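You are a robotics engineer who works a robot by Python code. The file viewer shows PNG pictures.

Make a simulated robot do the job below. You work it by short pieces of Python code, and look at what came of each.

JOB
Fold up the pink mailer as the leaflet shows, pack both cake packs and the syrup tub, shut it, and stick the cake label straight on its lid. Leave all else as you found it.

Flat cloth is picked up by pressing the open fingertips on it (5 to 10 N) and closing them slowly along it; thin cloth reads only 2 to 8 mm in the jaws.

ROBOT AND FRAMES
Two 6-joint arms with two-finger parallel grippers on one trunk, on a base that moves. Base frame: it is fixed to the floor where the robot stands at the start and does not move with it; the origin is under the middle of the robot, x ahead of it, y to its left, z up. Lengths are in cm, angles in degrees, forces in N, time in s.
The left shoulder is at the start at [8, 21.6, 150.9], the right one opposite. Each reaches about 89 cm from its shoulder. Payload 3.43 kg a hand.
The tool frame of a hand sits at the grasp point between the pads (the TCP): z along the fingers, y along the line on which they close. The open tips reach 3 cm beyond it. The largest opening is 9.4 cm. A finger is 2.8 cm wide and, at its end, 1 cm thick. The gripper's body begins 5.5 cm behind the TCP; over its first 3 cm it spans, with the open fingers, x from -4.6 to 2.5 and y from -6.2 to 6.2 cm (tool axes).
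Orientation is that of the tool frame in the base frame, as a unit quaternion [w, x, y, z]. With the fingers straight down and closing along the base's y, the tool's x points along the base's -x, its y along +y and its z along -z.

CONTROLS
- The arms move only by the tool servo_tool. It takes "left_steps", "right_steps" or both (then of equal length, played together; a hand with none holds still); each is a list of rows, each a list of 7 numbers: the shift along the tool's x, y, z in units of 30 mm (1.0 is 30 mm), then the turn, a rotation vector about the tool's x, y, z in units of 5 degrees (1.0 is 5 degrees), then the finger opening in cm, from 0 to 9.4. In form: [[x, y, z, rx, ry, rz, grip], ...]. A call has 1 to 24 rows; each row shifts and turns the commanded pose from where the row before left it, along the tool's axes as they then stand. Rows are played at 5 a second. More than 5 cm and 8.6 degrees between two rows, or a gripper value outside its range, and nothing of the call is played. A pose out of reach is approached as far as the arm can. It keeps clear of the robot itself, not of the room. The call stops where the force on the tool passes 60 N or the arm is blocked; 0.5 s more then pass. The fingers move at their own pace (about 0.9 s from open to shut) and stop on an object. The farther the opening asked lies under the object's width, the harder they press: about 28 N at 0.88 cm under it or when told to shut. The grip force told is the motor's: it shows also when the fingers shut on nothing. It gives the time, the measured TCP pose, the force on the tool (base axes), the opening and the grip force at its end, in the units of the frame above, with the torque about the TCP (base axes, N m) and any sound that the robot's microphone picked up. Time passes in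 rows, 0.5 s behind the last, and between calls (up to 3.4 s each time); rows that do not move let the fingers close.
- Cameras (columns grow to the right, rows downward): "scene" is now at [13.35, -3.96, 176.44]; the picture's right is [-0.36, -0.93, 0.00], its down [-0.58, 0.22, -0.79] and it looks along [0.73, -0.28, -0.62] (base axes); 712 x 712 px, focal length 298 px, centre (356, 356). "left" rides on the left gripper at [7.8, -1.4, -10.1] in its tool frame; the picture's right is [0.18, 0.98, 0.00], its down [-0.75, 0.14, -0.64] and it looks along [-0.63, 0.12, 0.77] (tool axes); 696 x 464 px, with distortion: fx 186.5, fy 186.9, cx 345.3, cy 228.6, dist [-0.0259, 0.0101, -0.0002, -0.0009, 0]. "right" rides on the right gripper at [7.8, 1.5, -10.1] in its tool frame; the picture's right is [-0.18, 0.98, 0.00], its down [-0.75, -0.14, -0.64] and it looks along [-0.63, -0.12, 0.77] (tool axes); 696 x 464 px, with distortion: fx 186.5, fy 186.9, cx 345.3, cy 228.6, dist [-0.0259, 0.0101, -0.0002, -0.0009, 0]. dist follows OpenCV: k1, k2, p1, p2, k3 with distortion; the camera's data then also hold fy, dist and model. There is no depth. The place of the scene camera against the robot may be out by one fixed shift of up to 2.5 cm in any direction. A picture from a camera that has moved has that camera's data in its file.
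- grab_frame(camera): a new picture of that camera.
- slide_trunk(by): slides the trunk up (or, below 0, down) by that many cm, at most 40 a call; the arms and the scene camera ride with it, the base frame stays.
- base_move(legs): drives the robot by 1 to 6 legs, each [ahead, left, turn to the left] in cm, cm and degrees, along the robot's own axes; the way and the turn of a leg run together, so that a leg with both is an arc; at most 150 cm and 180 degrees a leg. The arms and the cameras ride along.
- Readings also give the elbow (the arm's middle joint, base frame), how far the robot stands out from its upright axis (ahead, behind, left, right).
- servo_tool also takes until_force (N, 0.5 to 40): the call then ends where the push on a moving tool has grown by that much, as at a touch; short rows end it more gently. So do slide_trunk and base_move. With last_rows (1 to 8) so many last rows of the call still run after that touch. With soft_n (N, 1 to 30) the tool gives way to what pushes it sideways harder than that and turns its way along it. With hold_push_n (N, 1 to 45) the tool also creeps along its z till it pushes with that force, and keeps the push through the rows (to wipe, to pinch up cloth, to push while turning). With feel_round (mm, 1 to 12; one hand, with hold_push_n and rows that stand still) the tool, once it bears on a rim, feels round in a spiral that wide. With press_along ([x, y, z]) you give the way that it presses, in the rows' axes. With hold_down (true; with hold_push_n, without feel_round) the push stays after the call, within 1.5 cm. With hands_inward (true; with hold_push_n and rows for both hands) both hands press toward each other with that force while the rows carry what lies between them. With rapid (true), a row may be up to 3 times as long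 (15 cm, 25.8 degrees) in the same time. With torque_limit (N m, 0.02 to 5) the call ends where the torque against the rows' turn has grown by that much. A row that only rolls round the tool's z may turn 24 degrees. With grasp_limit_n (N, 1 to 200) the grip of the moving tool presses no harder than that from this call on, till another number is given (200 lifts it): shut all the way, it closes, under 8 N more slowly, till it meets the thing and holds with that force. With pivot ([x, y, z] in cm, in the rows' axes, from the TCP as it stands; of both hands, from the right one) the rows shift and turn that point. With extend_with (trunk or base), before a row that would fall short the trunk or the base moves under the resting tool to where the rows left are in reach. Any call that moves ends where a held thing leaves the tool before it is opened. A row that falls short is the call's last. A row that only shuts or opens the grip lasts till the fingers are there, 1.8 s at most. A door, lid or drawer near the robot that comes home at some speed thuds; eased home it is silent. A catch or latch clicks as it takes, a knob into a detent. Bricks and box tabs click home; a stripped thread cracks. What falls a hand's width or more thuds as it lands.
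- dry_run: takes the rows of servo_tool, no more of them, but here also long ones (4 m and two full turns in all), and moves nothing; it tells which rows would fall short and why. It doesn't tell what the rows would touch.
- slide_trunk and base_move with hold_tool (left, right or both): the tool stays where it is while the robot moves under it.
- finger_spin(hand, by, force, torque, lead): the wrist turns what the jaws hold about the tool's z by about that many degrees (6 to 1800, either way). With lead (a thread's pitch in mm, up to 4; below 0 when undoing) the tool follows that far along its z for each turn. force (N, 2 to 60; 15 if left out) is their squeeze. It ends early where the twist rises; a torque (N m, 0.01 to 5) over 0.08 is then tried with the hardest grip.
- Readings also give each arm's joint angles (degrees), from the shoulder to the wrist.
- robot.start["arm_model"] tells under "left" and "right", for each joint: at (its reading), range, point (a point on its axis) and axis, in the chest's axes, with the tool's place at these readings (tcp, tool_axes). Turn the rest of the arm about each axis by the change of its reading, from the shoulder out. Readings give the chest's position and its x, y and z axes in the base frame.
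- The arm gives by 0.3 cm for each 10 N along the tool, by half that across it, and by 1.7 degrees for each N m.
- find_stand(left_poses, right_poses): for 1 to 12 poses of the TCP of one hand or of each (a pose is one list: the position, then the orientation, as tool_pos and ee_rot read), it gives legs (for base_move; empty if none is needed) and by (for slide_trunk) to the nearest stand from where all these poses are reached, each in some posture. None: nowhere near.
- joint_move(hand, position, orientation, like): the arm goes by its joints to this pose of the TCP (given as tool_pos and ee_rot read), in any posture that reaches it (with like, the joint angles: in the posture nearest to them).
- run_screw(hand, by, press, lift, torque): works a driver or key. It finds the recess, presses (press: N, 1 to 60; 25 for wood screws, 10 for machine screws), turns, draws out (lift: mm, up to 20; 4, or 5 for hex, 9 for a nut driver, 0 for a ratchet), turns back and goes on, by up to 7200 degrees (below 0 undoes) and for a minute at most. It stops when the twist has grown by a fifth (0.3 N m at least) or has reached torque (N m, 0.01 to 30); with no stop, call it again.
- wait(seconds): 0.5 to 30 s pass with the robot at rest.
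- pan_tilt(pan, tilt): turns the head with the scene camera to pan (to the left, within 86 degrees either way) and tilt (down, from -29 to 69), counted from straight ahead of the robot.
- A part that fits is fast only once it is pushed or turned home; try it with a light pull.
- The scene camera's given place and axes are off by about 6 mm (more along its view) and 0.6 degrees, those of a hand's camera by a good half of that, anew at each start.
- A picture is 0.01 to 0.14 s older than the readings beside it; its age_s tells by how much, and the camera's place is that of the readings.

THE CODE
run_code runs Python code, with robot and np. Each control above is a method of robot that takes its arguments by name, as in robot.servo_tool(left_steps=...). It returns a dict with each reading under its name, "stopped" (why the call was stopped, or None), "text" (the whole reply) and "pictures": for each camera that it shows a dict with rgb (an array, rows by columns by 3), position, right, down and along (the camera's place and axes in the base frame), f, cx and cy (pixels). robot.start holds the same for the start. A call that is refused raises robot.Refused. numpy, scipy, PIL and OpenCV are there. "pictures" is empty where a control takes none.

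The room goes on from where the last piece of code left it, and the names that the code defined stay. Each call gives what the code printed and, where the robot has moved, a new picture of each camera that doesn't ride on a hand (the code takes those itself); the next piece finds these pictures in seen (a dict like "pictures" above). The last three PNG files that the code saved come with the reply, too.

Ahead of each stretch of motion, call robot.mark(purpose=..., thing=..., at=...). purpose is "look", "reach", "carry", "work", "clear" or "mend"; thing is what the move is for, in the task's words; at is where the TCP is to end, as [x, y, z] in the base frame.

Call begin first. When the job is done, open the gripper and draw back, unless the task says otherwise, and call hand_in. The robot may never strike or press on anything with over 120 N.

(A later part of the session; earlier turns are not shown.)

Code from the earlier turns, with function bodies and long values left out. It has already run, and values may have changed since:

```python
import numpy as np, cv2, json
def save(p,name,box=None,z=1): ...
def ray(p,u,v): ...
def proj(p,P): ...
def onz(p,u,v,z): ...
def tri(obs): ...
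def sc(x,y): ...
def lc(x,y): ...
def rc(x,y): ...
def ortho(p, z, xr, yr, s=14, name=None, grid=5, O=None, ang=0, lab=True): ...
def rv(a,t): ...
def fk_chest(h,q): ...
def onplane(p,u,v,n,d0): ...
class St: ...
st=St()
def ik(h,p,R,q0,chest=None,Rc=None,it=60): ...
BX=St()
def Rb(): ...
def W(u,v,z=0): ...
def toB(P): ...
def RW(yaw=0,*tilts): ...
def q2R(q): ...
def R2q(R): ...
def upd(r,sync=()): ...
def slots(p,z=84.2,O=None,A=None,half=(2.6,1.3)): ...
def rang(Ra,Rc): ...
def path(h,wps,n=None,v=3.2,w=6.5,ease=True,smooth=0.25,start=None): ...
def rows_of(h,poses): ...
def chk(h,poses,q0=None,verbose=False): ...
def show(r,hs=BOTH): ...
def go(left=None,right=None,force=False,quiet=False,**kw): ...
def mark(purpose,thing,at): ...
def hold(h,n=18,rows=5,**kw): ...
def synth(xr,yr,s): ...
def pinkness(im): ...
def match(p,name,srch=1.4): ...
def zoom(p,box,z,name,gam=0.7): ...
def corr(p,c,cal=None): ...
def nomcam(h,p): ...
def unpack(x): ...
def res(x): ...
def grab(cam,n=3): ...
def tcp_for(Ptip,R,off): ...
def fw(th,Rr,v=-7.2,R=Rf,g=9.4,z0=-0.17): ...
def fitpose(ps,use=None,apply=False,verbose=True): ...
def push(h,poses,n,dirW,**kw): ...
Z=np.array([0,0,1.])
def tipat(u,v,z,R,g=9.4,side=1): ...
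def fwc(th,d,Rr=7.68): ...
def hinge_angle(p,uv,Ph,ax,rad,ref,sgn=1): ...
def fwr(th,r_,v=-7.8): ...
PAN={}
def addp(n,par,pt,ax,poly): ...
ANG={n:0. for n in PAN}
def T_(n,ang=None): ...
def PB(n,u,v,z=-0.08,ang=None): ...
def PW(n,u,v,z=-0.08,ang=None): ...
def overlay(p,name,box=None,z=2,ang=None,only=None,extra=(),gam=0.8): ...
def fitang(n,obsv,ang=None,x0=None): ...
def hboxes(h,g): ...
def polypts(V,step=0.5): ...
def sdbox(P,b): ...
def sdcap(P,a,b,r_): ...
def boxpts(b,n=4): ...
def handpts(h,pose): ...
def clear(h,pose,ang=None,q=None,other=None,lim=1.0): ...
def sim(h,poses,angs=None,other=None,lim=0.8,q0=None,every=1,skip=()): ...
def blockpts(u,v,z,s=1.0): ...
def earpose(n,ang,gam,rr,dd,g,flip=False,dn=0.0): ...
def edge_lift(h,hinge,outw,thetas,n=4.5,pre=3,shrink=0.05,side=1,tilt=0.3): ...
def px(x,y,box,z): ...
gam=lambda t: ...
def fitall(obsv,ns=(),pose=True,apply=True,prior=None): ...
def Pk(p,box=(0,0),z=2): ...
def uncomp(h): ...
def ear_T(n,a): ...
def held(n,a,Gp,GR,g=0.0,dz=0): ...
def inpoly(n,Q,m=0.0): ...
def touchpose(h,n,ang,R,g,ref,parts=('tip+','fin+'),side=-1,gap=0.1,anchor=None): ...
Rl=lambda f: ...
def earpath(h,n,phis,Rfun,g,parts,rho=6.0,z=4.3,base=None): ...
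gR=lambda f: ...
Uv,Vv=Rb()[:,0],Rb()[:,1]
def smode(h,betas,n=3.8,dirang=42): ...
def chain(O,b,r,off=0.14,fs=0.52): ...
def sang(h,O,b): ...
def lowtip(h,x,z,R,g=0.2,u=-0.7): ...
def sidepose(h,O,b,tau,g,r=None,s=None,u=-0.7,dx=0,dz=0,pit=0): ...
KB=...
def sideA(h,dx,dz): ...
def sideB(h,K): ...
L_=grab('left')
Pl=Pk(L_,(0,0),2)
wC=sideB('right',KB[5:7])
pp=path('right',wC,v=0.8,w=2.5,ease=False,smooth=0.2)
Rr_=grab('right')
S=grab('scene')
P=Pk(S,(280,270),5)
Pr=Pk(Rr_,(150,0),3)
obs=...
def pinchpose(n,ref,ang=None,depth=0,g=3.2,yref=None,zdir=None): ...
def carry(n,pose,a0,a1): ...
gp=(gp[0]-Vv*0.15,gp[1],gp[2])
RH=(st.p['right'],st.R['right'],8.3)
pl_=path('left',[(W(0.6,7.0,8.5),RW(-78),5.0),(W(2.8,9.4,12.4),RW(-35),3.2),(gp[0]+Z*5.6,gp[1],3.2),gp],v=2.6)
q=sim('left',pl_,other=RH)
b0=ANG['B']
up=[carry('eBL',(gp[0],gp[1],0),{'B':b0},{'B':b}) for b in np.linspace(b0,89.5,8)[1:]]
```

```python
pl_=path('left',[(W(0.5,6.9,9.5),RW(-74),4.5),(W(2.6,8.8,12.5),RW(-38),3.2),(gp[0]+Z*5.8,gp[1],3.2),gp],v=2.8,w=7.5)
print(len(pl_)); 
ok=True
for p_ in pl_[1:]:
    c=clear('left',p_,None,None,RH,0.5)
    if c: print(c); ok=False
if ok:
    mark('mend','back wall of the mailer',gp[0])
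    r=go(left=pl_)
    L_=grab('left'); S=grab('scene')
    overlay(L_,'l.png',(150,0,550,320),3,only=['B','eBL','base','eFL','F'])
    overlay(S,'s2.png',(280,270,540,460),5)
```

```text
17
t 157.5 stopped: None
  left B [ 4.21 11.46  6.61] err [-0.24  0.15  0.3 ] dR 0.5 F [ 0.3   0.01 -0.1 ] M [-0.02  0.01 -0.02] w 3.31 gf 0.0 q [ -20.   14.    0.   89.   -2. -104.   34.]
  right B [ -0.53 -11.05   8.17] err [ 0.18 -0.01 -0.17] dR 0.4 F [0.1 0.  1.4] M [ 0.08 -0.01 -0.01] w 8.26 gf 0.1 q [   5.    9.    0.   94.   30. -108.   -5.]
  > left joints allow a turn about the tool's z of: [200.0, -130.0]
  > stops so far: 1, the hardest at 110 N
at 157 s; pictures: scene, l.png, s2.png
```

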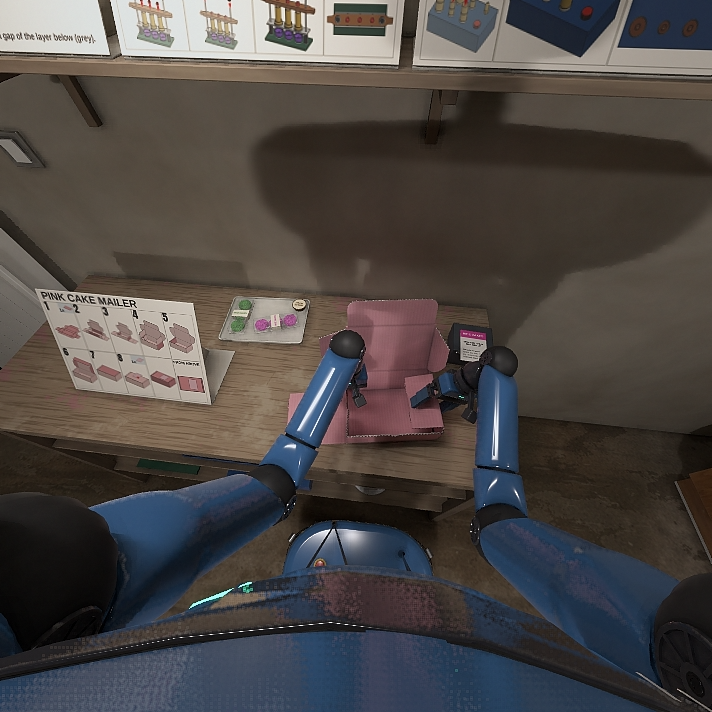

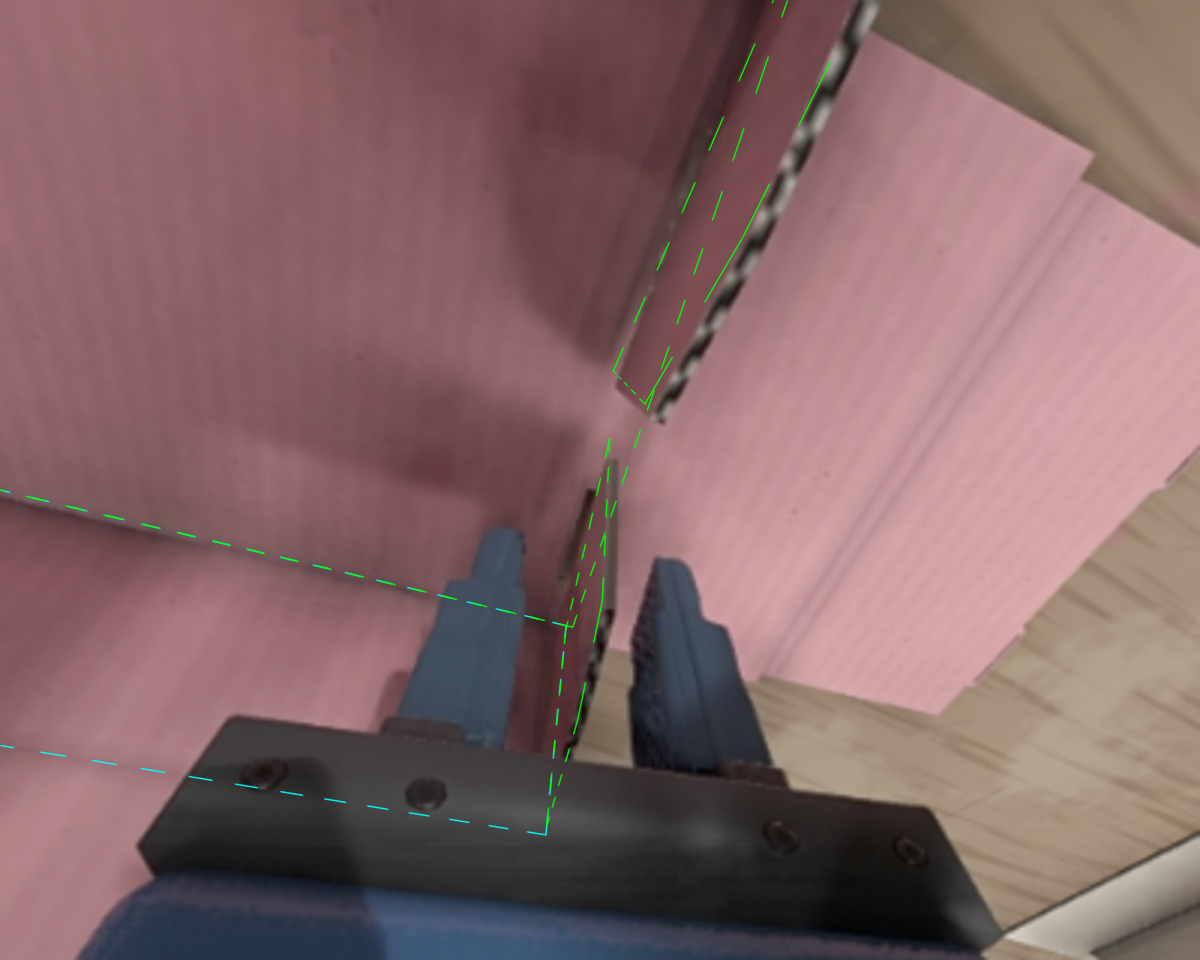

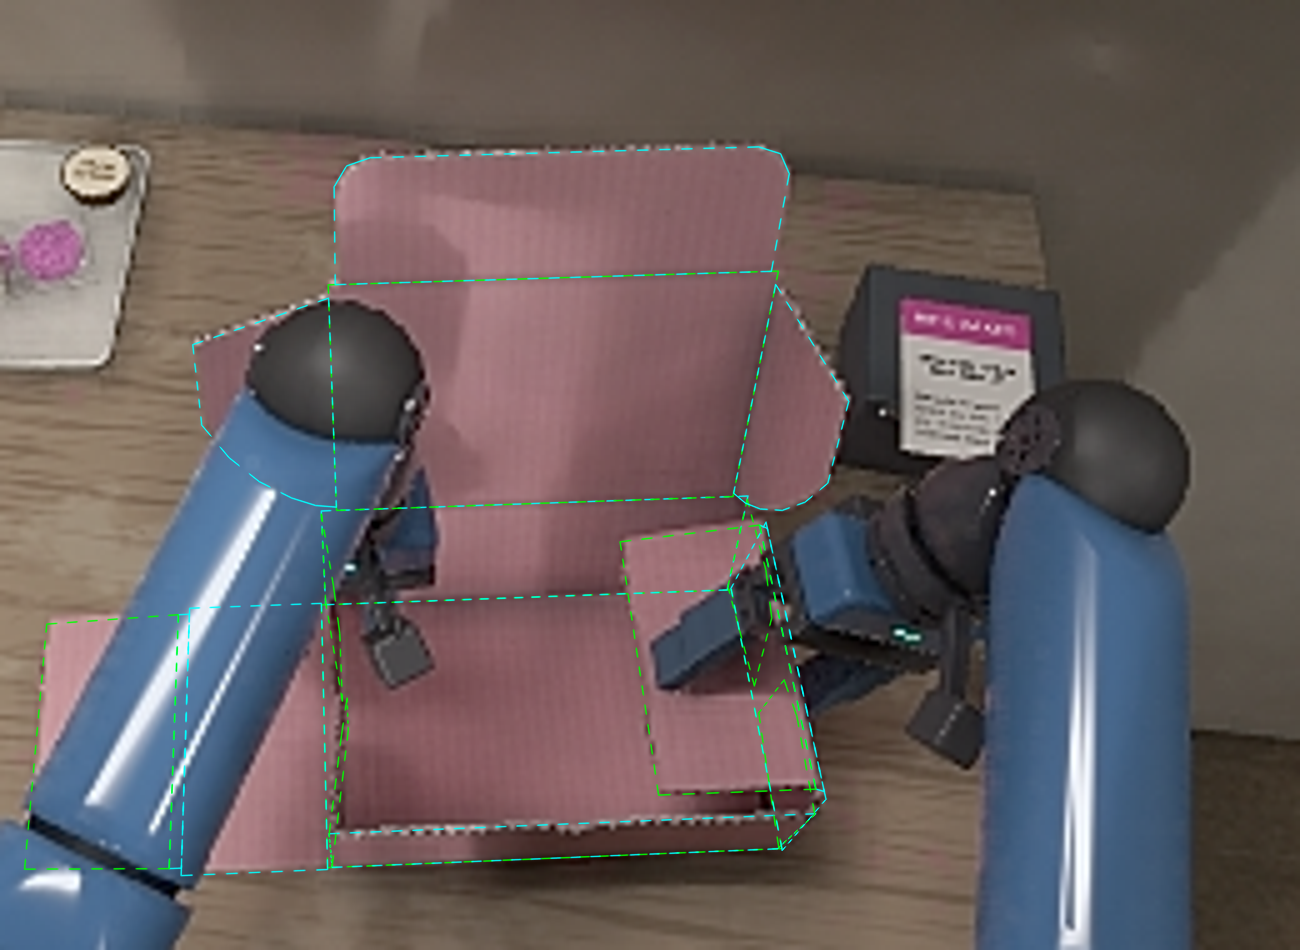

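```python
Rr_=grab('right')
zoom(S,(280,340,480,460),7,'s.png',0.8)
zoom(L_,(0,0,696,464),2,'l.png',0.8)
overlay(Rr_,'r.png',(0,0,696,464),2)
print(st.chest, S['position'])
```

```text
[  6.07  -6.44 142.81] [ 18.67  -7.03 164.18]
at 157 s; pictures: s.png, l.png, r.png
```

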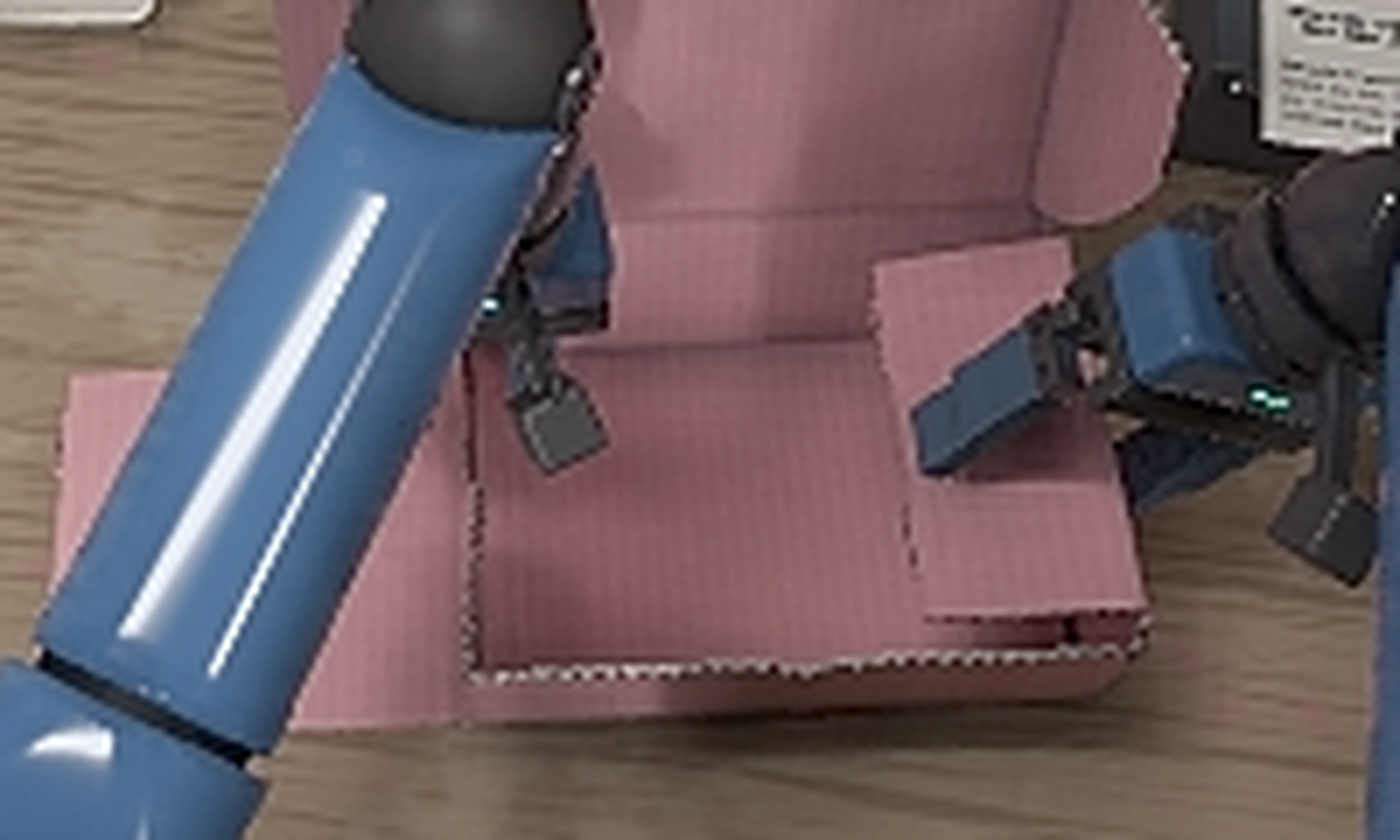

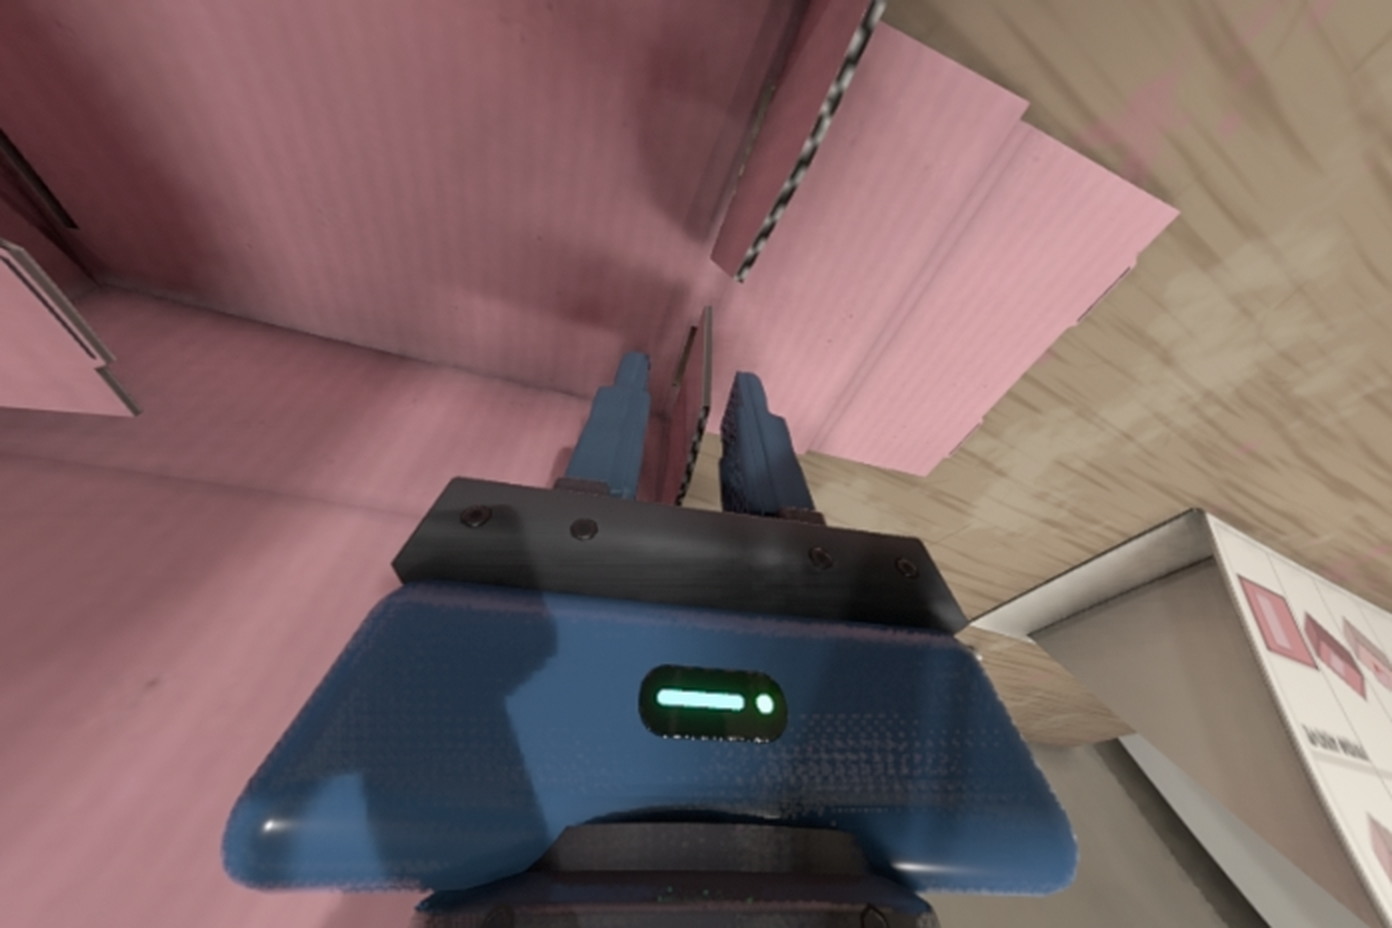

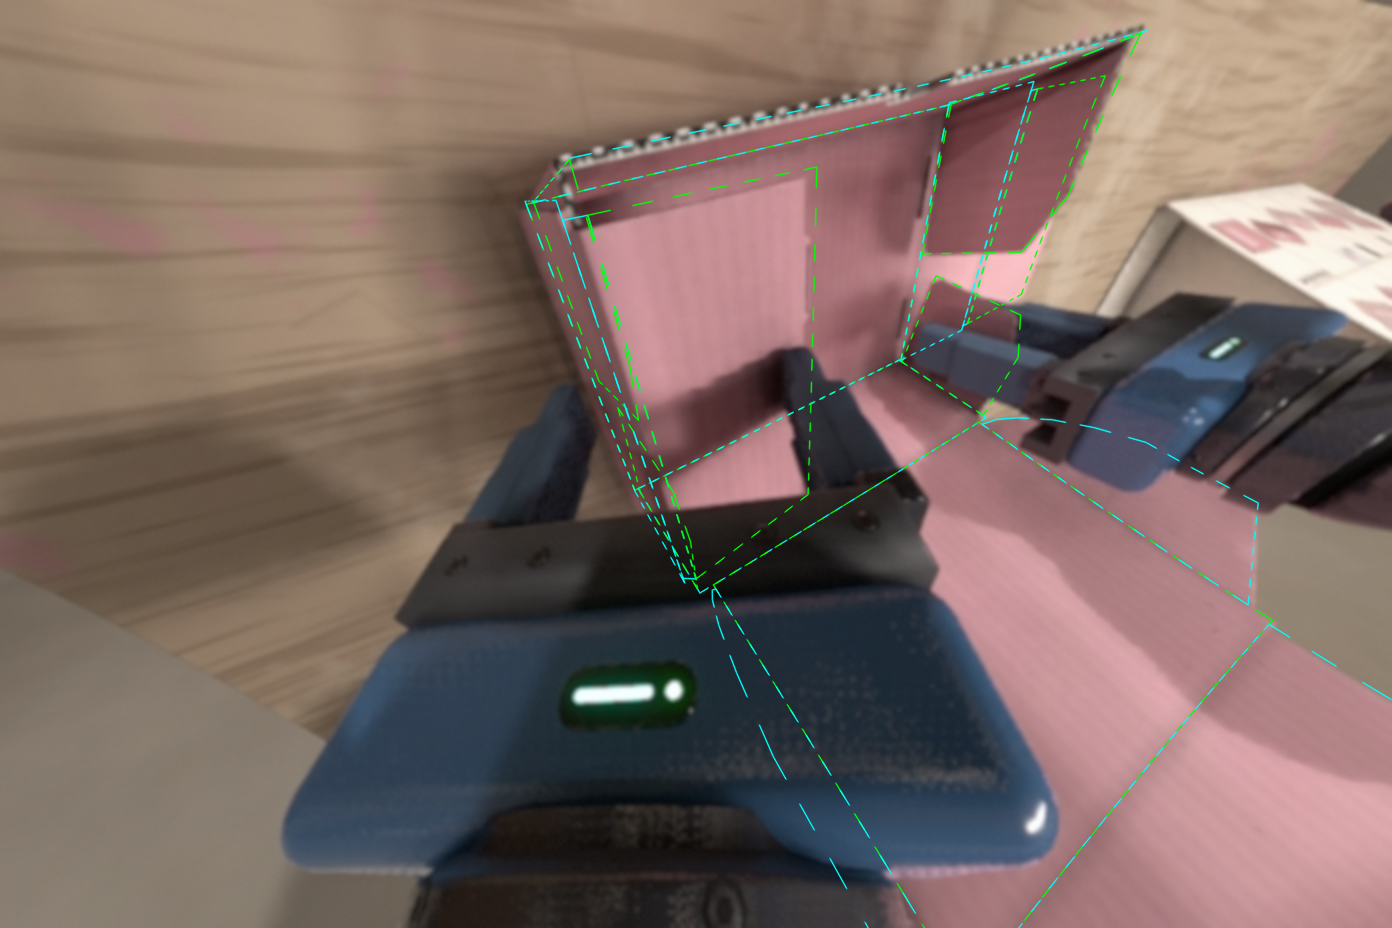

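```python
BX.O=BX.O+Uv*0.12
g0=(st.cp['left']+Vv*0.08,st.cR['left'],0.0)
r=go(left=[(g0[0],g0[1],1.5),g0,g0,g0],quiet=True); print(st.w,st.f['left']@Rb(),st.f['right']@Rb())
b0=75.8; bs=np.linspace(b0,89.5,9)[1:]
up=[carry('eBL',g0,{'B':b0},{'B':b}) for b in bs]
mark('mend','back wall of the mailer',up[-1][0])
r=go(left=up,until_force=10)
ANG['B']=89
L_=grab('left'); S=grab('scene'); Rr_=grab('right')
overlay(Rr_,'r.png',(150,0,696,400),2.5)
overlay(S,'s2.png',(280,270,540,460),5)
```

```text
{'left': 0.65, 'right': 8.28} [-0.61  0.17  0.  ] [0.18 0.41 1.7 ]
t 161.0 stopped: None
  left B [ 2.77 11.49  5.66] err [-0.15  0.1   0.37] dR 0.9 F [ 2.11 -0.21  5.2 ] M [-0.06  0.53  0.  ] w 0.66 gf 28.0 q [-24.   5.   0.  98.  -8. -93.  37.]
  right B [ -0.82 -10.91   8.14] err [ 0.01  0.13 -0.2 ] dR 0.4 F [-0.01  0.2  -0.3 ] M [-0.02 -0.01 -0.02] w 8.26 gf 0.0 q [   5.    9.    0.   94.   29. -108.   -5.]
  > left joints allow a turn about the tool's z of: [210.0, -130.0]
  > stops so far: 1, the hardest at 110 N
at 161 s; pictures: scene, r.png, s2.png
```

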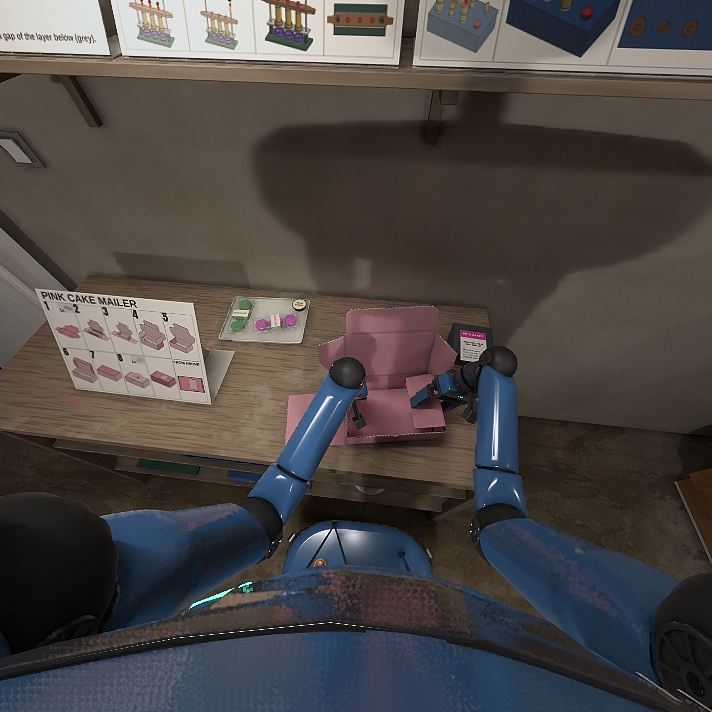

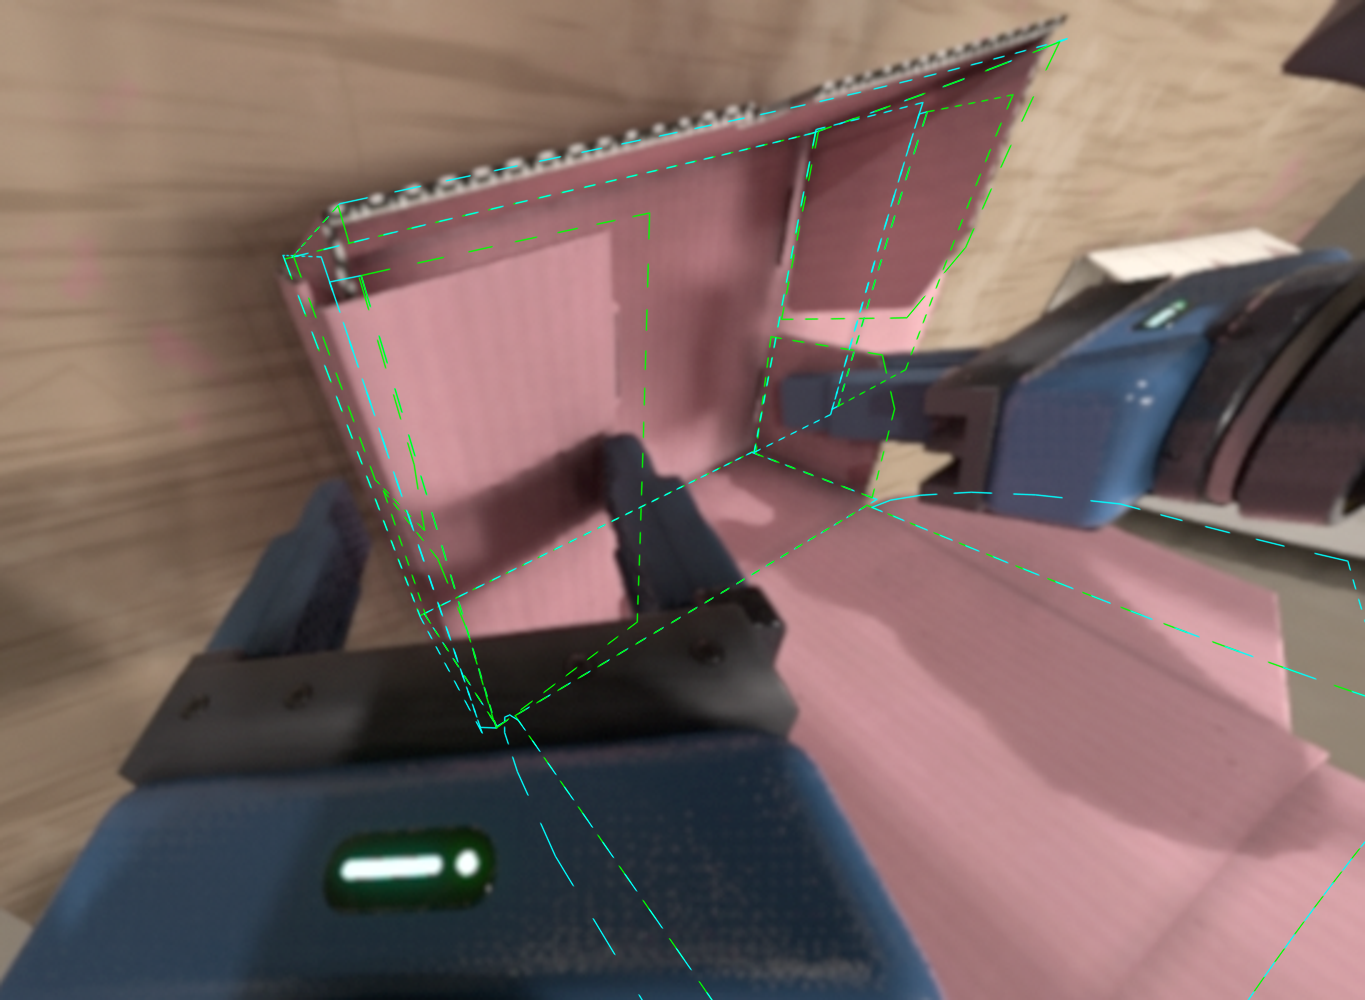

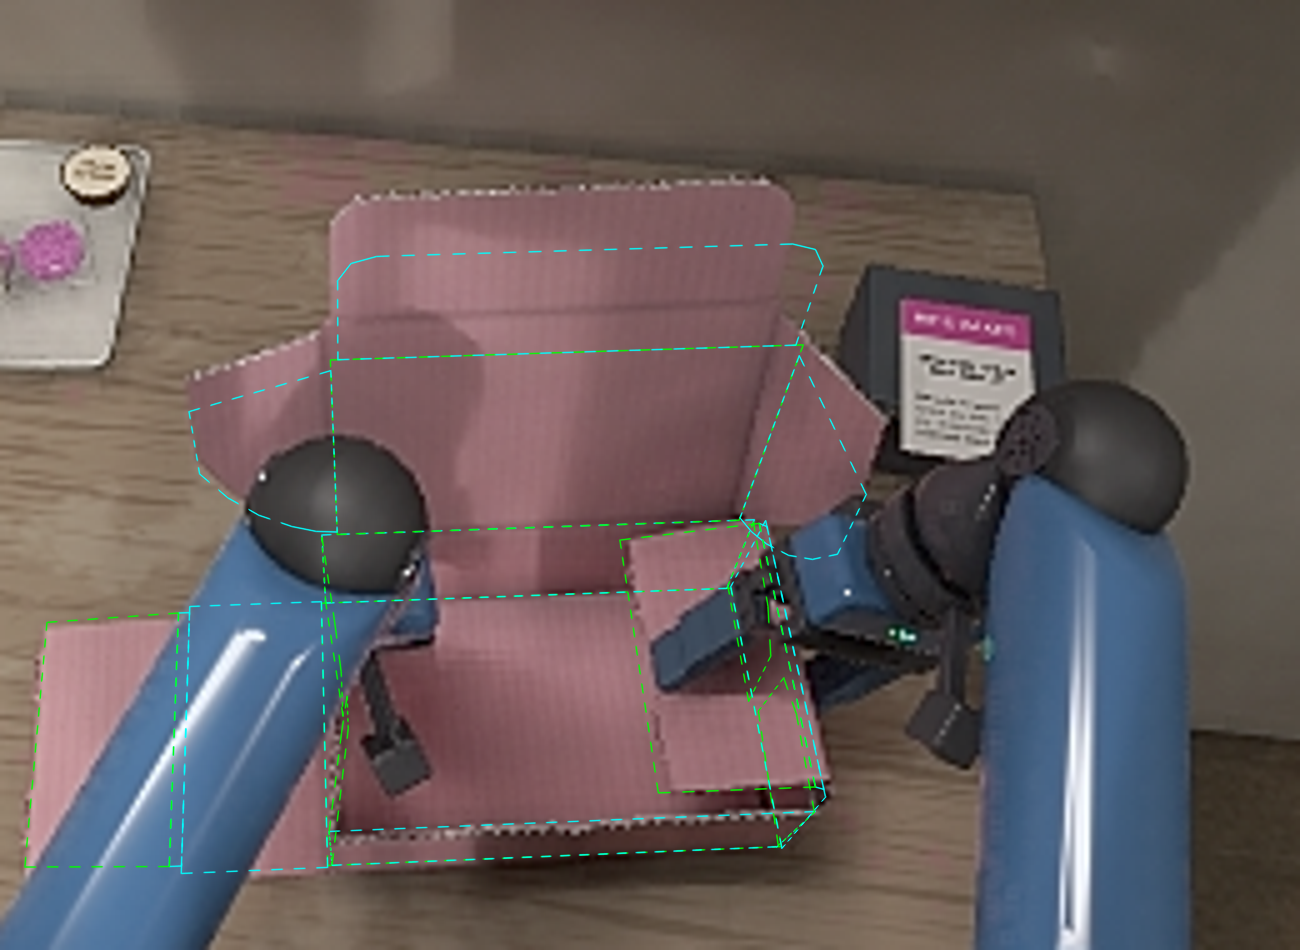

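```python
S=grab('scene',8)
zoom(S,(390,325,480,415),12,'s.png',0.8)
zoom(L_,(0,60,300,400),4,'l.png',0.7)
zoom(S,(280,270,540,460),5,'s2.png',0.8)
```

```text
at 161 s; pictures: s.png, l.png, s2.png
```

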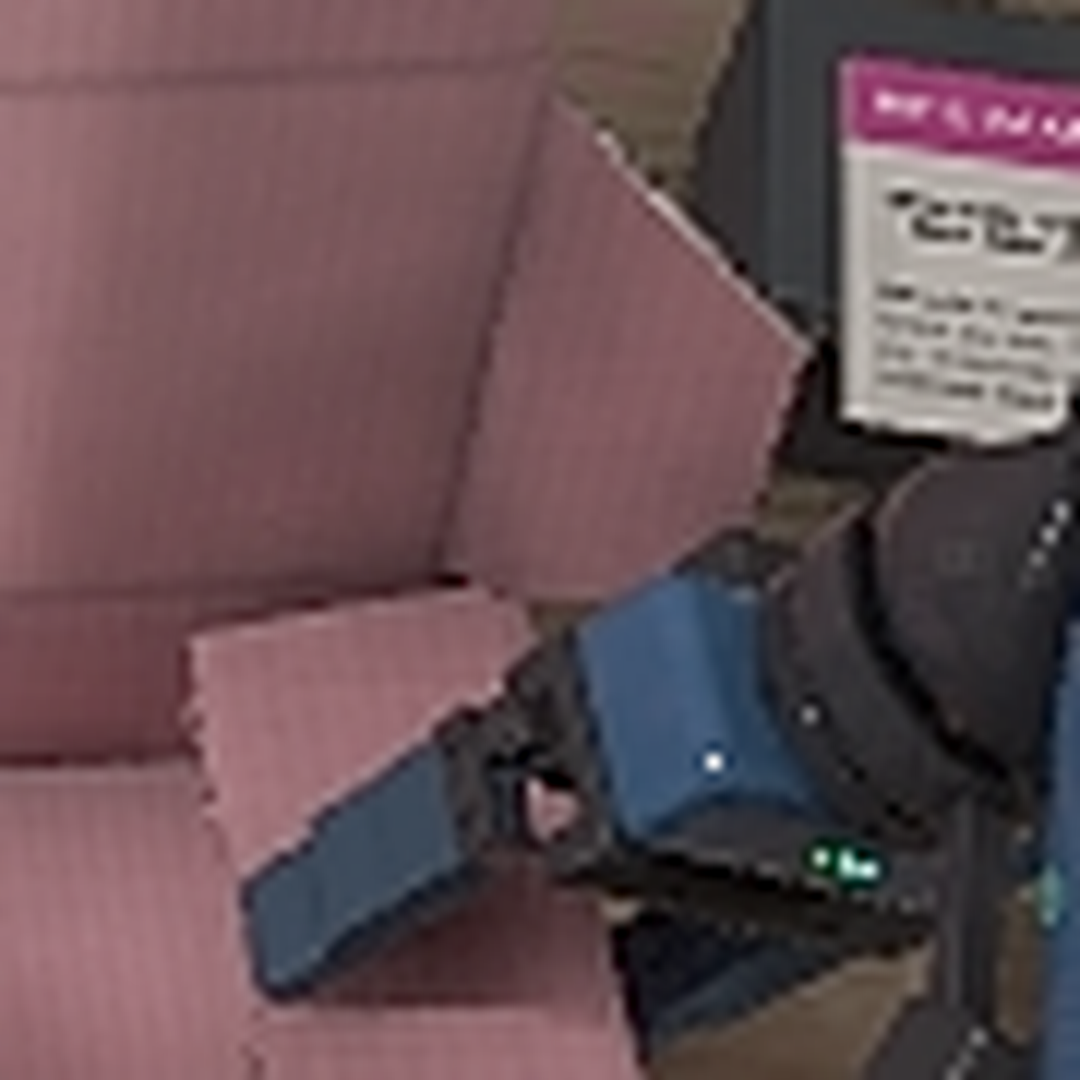

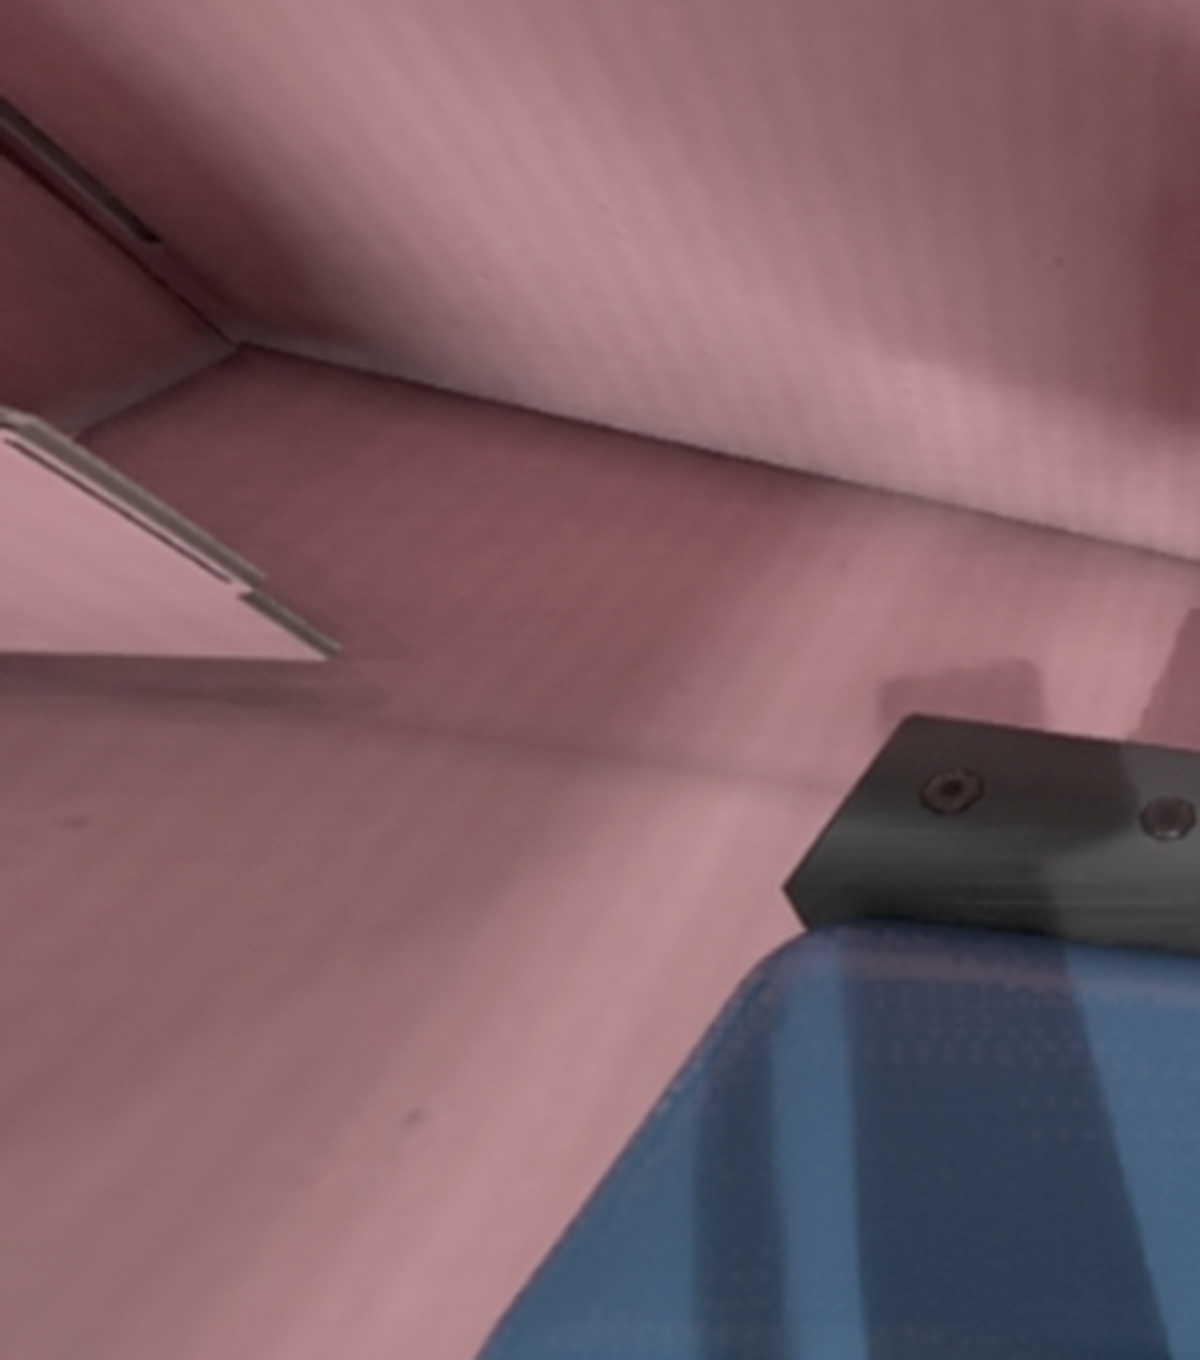

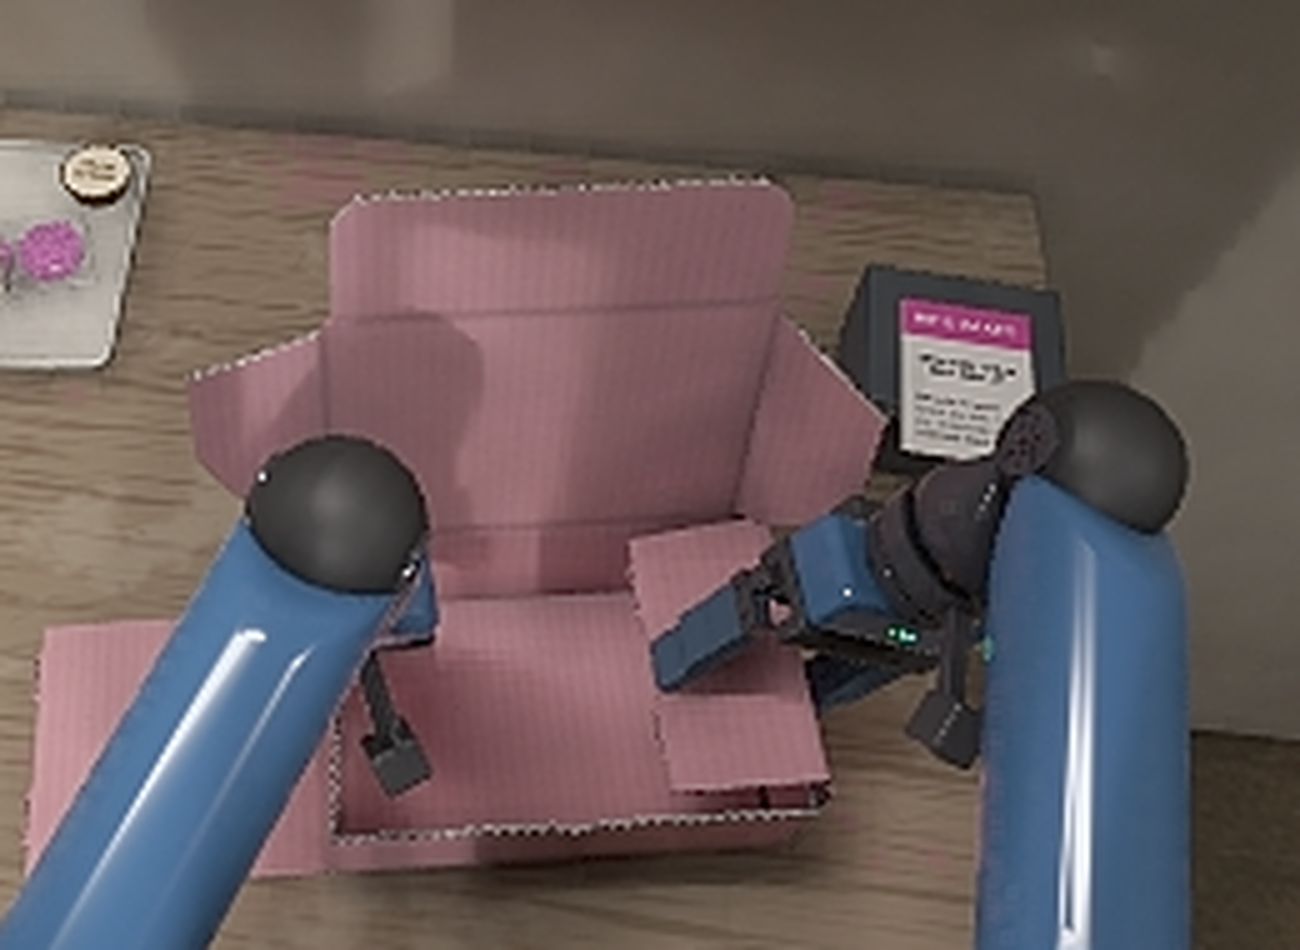

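```python
P=Pk(S,(280,270),5); Pr=Pk(Rr_,(150,0),2.5); Pl=Pk(L_,(0,60),4); Pz=Pk(S,(390,325),12)
obs=[P(560,189,'T',((38.1,-9),(38.1,9))),P(400,196,'T',((38.1,-9),(38.1,9))),P(740,181,'T',((38.1,-9),(38.1,9))),P(560,310,'lid',((31,-9),(31,9))),
P(500,525,'B',((15.7,-9),(15.7,9))),Pz(812,350,'wR',(27.9,-18.05)),P(187,378,'wL',(27.9,18.05)),
Pz(188,638,'IR',(7.25,-28.4)),P(671,791,'IR',(-7.25,-28.4)),Pr(612,231,'IR',(-7.25,-28.4)),Pr(322,308,'SR',(-7.55,-20.3)),Pl(335,655,'IR',(7.25,-28.4)),
P(45,630,'IL',(7.25,28.4)),P(330,873,'base',(-7.85,12.1)),Pl(240,345,'base',(7.7,-11.85)),Pl(1000,516,'base',((7.7,-9),(7.7,9))),P(550,594,'base',((7.7,-9),(7.7,9))),
P(335,843,'F',(-15.6,12)),Pr(1066,17,'F',(-15.6,12)),Pr(330,208,'F',(-15.6,-12)),P(700,817,'F',((-15.6,-9),(-15.6,9)))]
fitall(obs,['B','lid','wR','OR','SR','IR','F'],pose=True,prior={'SR':20,'OR':10,'F':3})
print(BX.O,BX.A)
overlay(S,'s2.png',(280,270,540,460),5); overlay(Rr_,'r.png',(150,0,696,400),2.5)
print([PB('wR',*x[:2]).round(2) for x in PAN['wR'][3]])
print([PB('IR',*x[:2]).round(2) for x in PAN['IR'][3]])
print('tip+',toB(st.p['right']+st.R['right']@[0,8.26/2,3]),'tip-',toB(st.p['right']+st.R['right']@[0,-8.26/2,3]))
```

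```text
pose [ 0.11 -0.04  1.15] {'B': 87.7, 'lid': -9.5, 'wR': 54.0, 'OR': 84.6, 'SR': 38.4, 'IR': 66.6, 'F': 81.8} res [-0.  -0.   0.  -0.2 -0.1  0.2  0.1  0.1 -0.5  0.1 -0.4  0.4  0.4  0.1
  0.1 -0.1  0.1 -0.   0.4  0.4  0.1 -0.7 -0.1 -0.3  0.1 -0.8  0.2  0.2
  0.1  1.2 -1.   0.4 -0.6  0.4 -1.2  1.3  0.1  0.6  0.3  0.2  0.1  0.3
  0.7 -0.1 -0.4 -0.1  0.2]
[ 51.29 -19.32  85.2 ] -1.3646553576775002
[array([  8.21, -11.15,   8.01]), array([  7.35, -11.83,   8.44]), array([  6.47, -12.59,   9.34]), array([  5.41, -13.59,  10.99]), array([  4.61, -14.47,  13.1 ]), array([  4.11, -15.21,  15.66]), array([  5.19, -15.21,  20.85]), array([ 11.12, -11.15,  21.96])]
[array([ -7.55, -12.63,   8.23]), array([  7.55, -12.63,   8.23]), array([ 7.25, -5.04,  6.96]), array([-7.25, -5.04,  6.96])]
tip+ [-1.06 -5.79  7.48] tip- [ -1.19 -13.04   3.53]
at 161 s; pictures: s2.png, r.png
```

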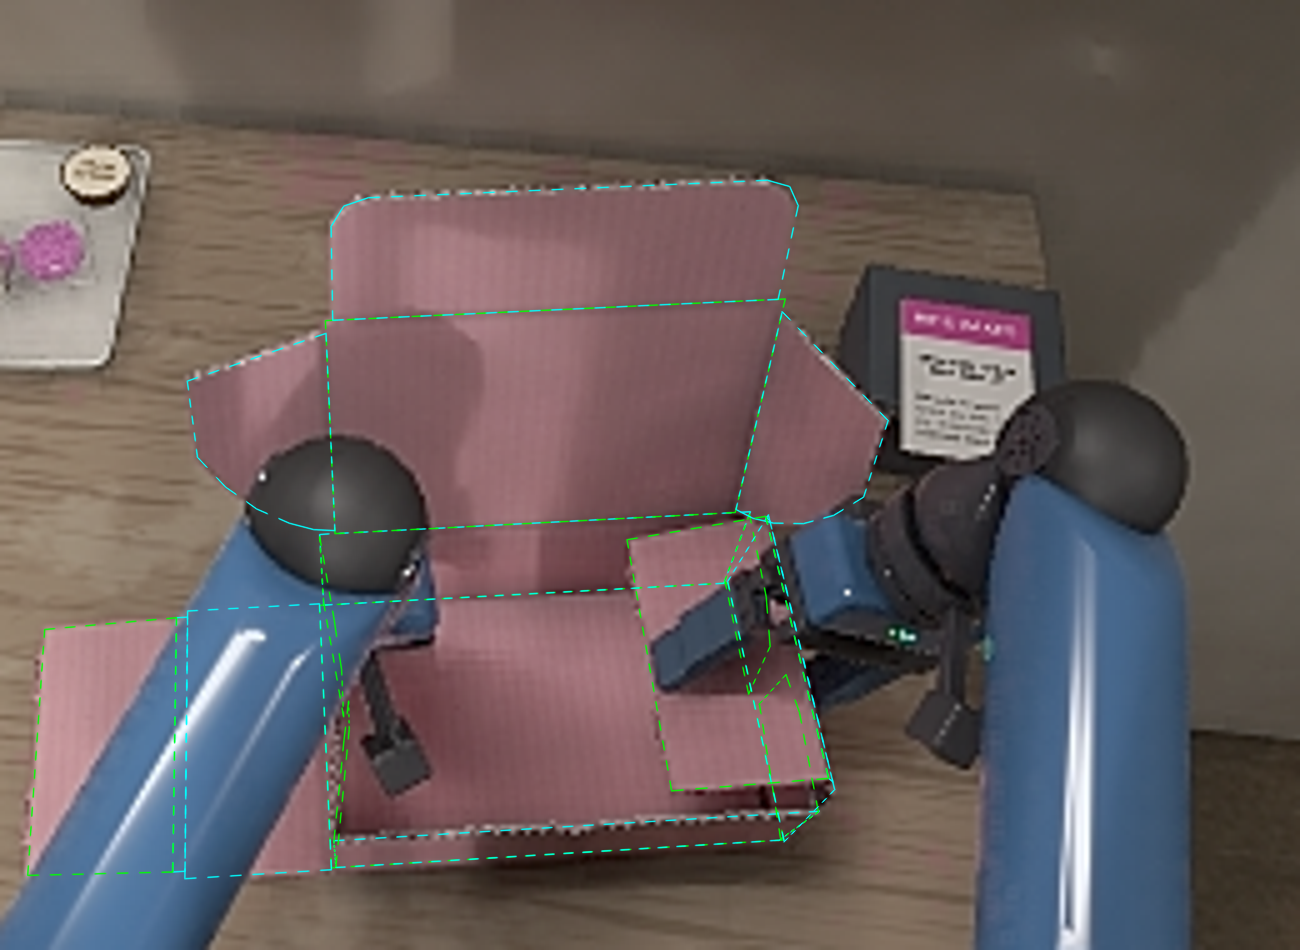

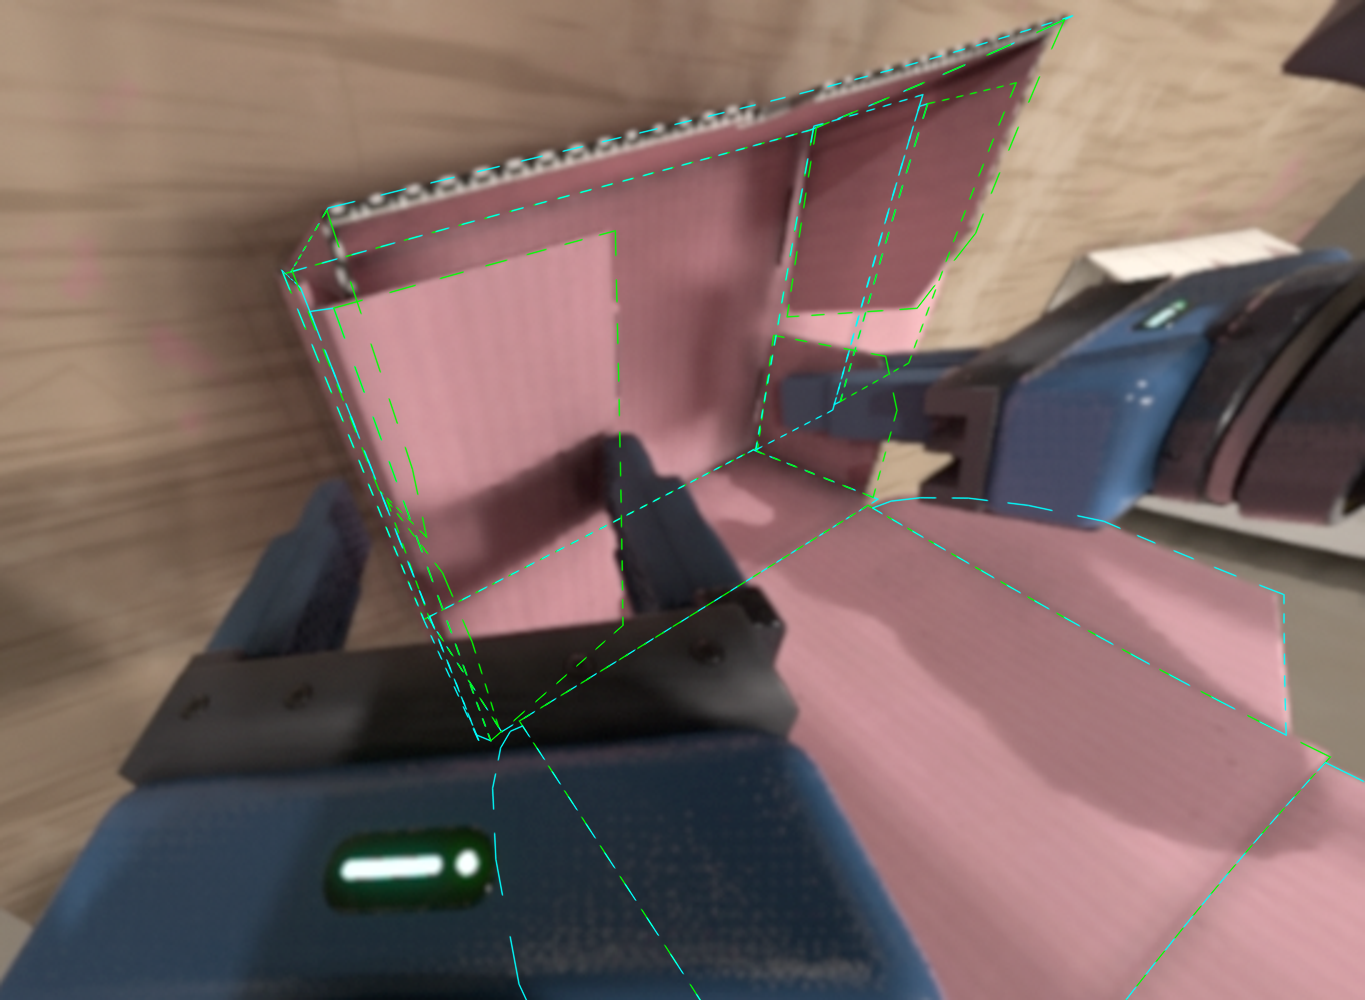

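```python
def clamp(h,O,b,tau,r,u=-1.4,pit=6,gap=0.05,fs=0.5):
    sv=1 if h=='left' else -1
    c,ph=chain(O,b,r,fs=fs); t=np.radians(tau); d=np.array([-np.cos(t),-np.sin(t)]); n=np.array([-np.sin(t),np.cos(t)])
    Or=np.radians(O); s=np.linspace(0,7.95,40); Q=np.array([12.25,-0.08])+np.outer(s,[np.cos(Or),np.sin(Or)])+0.16*np.array([np.sin(Or),-np.cos(Or)])
    a=(Q-c)@d; w=-(Q-c)@n+np.where(a<-2.6,0.15,0); g=w[a<=0].max()+gap
    R=RW(0,('u',-sv*(90-tau)))@rv([0,1,0],-pit)
    return (W(u,sv*c[0],c[1])-R@np.array([0,-sv*g/2,3.]),R,float(min(g,9.4)))
KC=[(85.5,112,68,6.6,-1.1,2),(86.5,122,78,6.4,-1.2,4),(88,136,86,6.2,-1.3,6),(89,152,89,6.1,-1.4,6),(90,168,90,6.0,-1.4,6)]
wC=[clamp('right',O,b,t,r,u,pt_) for O,b,t,r,u,pt_ in KC]
print([round(x[2],2) for x in wC])
LH=(st.p['left'],st.R['left'],0.66)
sim('right',wC,[sang('right',k[0],k[1]) for k in KC],other=LH)
print([toB(x[0]+x[1]@[0,x[2]/2,3]).round(2) for x in wC])
```

```text
[7.25, 6.32, 5.28, 3.98, 2.39]
0 [ -1.2 -10.5   7.7] q [   2    7   98   23 -106   -4] dq6  {'tip-/eFR': 0.53, 'tip-/OR': 0.11, 'tip+/IR': 0.23}
1 [ -1.4 -10.2   7.4] q [  -3    5  102   13 -103   -2] dq10  {'tip-/eFR': 0.47, 'tip-/OR': 0.16, 'fin-/OR': 0.5, 'fin-/SR': 0.68, 'tip+/IR': 0.08}
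2 [ -1.6 -10.2   6.6] q [  -7    3  103    4 -100    0] dq8  {'tip-/eFR': 0.44, 'fin-/eFR': 0.62, 'tip-/OR': 0.19, 'fin-/OR': 0.29, 'fin-/SR': 0.34, 'tip+/IR': -0.02}
3 [ -1.7 -10.7   5.6] q [ -8   3 102   1 -98   0] dq3  {'tip-/eFR': 0.45, 'fin-/eFR': 0.49, 'tip-/OR': 0.28, 'fin-/OR': 0.28, 'fin-/SR': 0.28, 'tip+/IR': 0.07}
4 [ -1.7 -11.4   4.9] q [ -8   3 101   0 -97  -1] dq1  {'tip-/eFR': 0.4, 'fin-/eFR': 0.4, 'tip-/OR': 0.28, 'fin-/OR': 0.28, 'fin-/SR': 0.28, 'tip+/IR': 0.14, 'fin+/IR': 0.6}
[array([-1.1 , -6.02,  6.25]), array([-1.2 , -6.49,  5.12]), array([-1.3 , -7.37,  3.77]), array([-1.4 , -8.68,  2.62]), array([ -1.4 , -10.22,   1.95])]
at 161 s; pictures: none, as the robot has not moved
```

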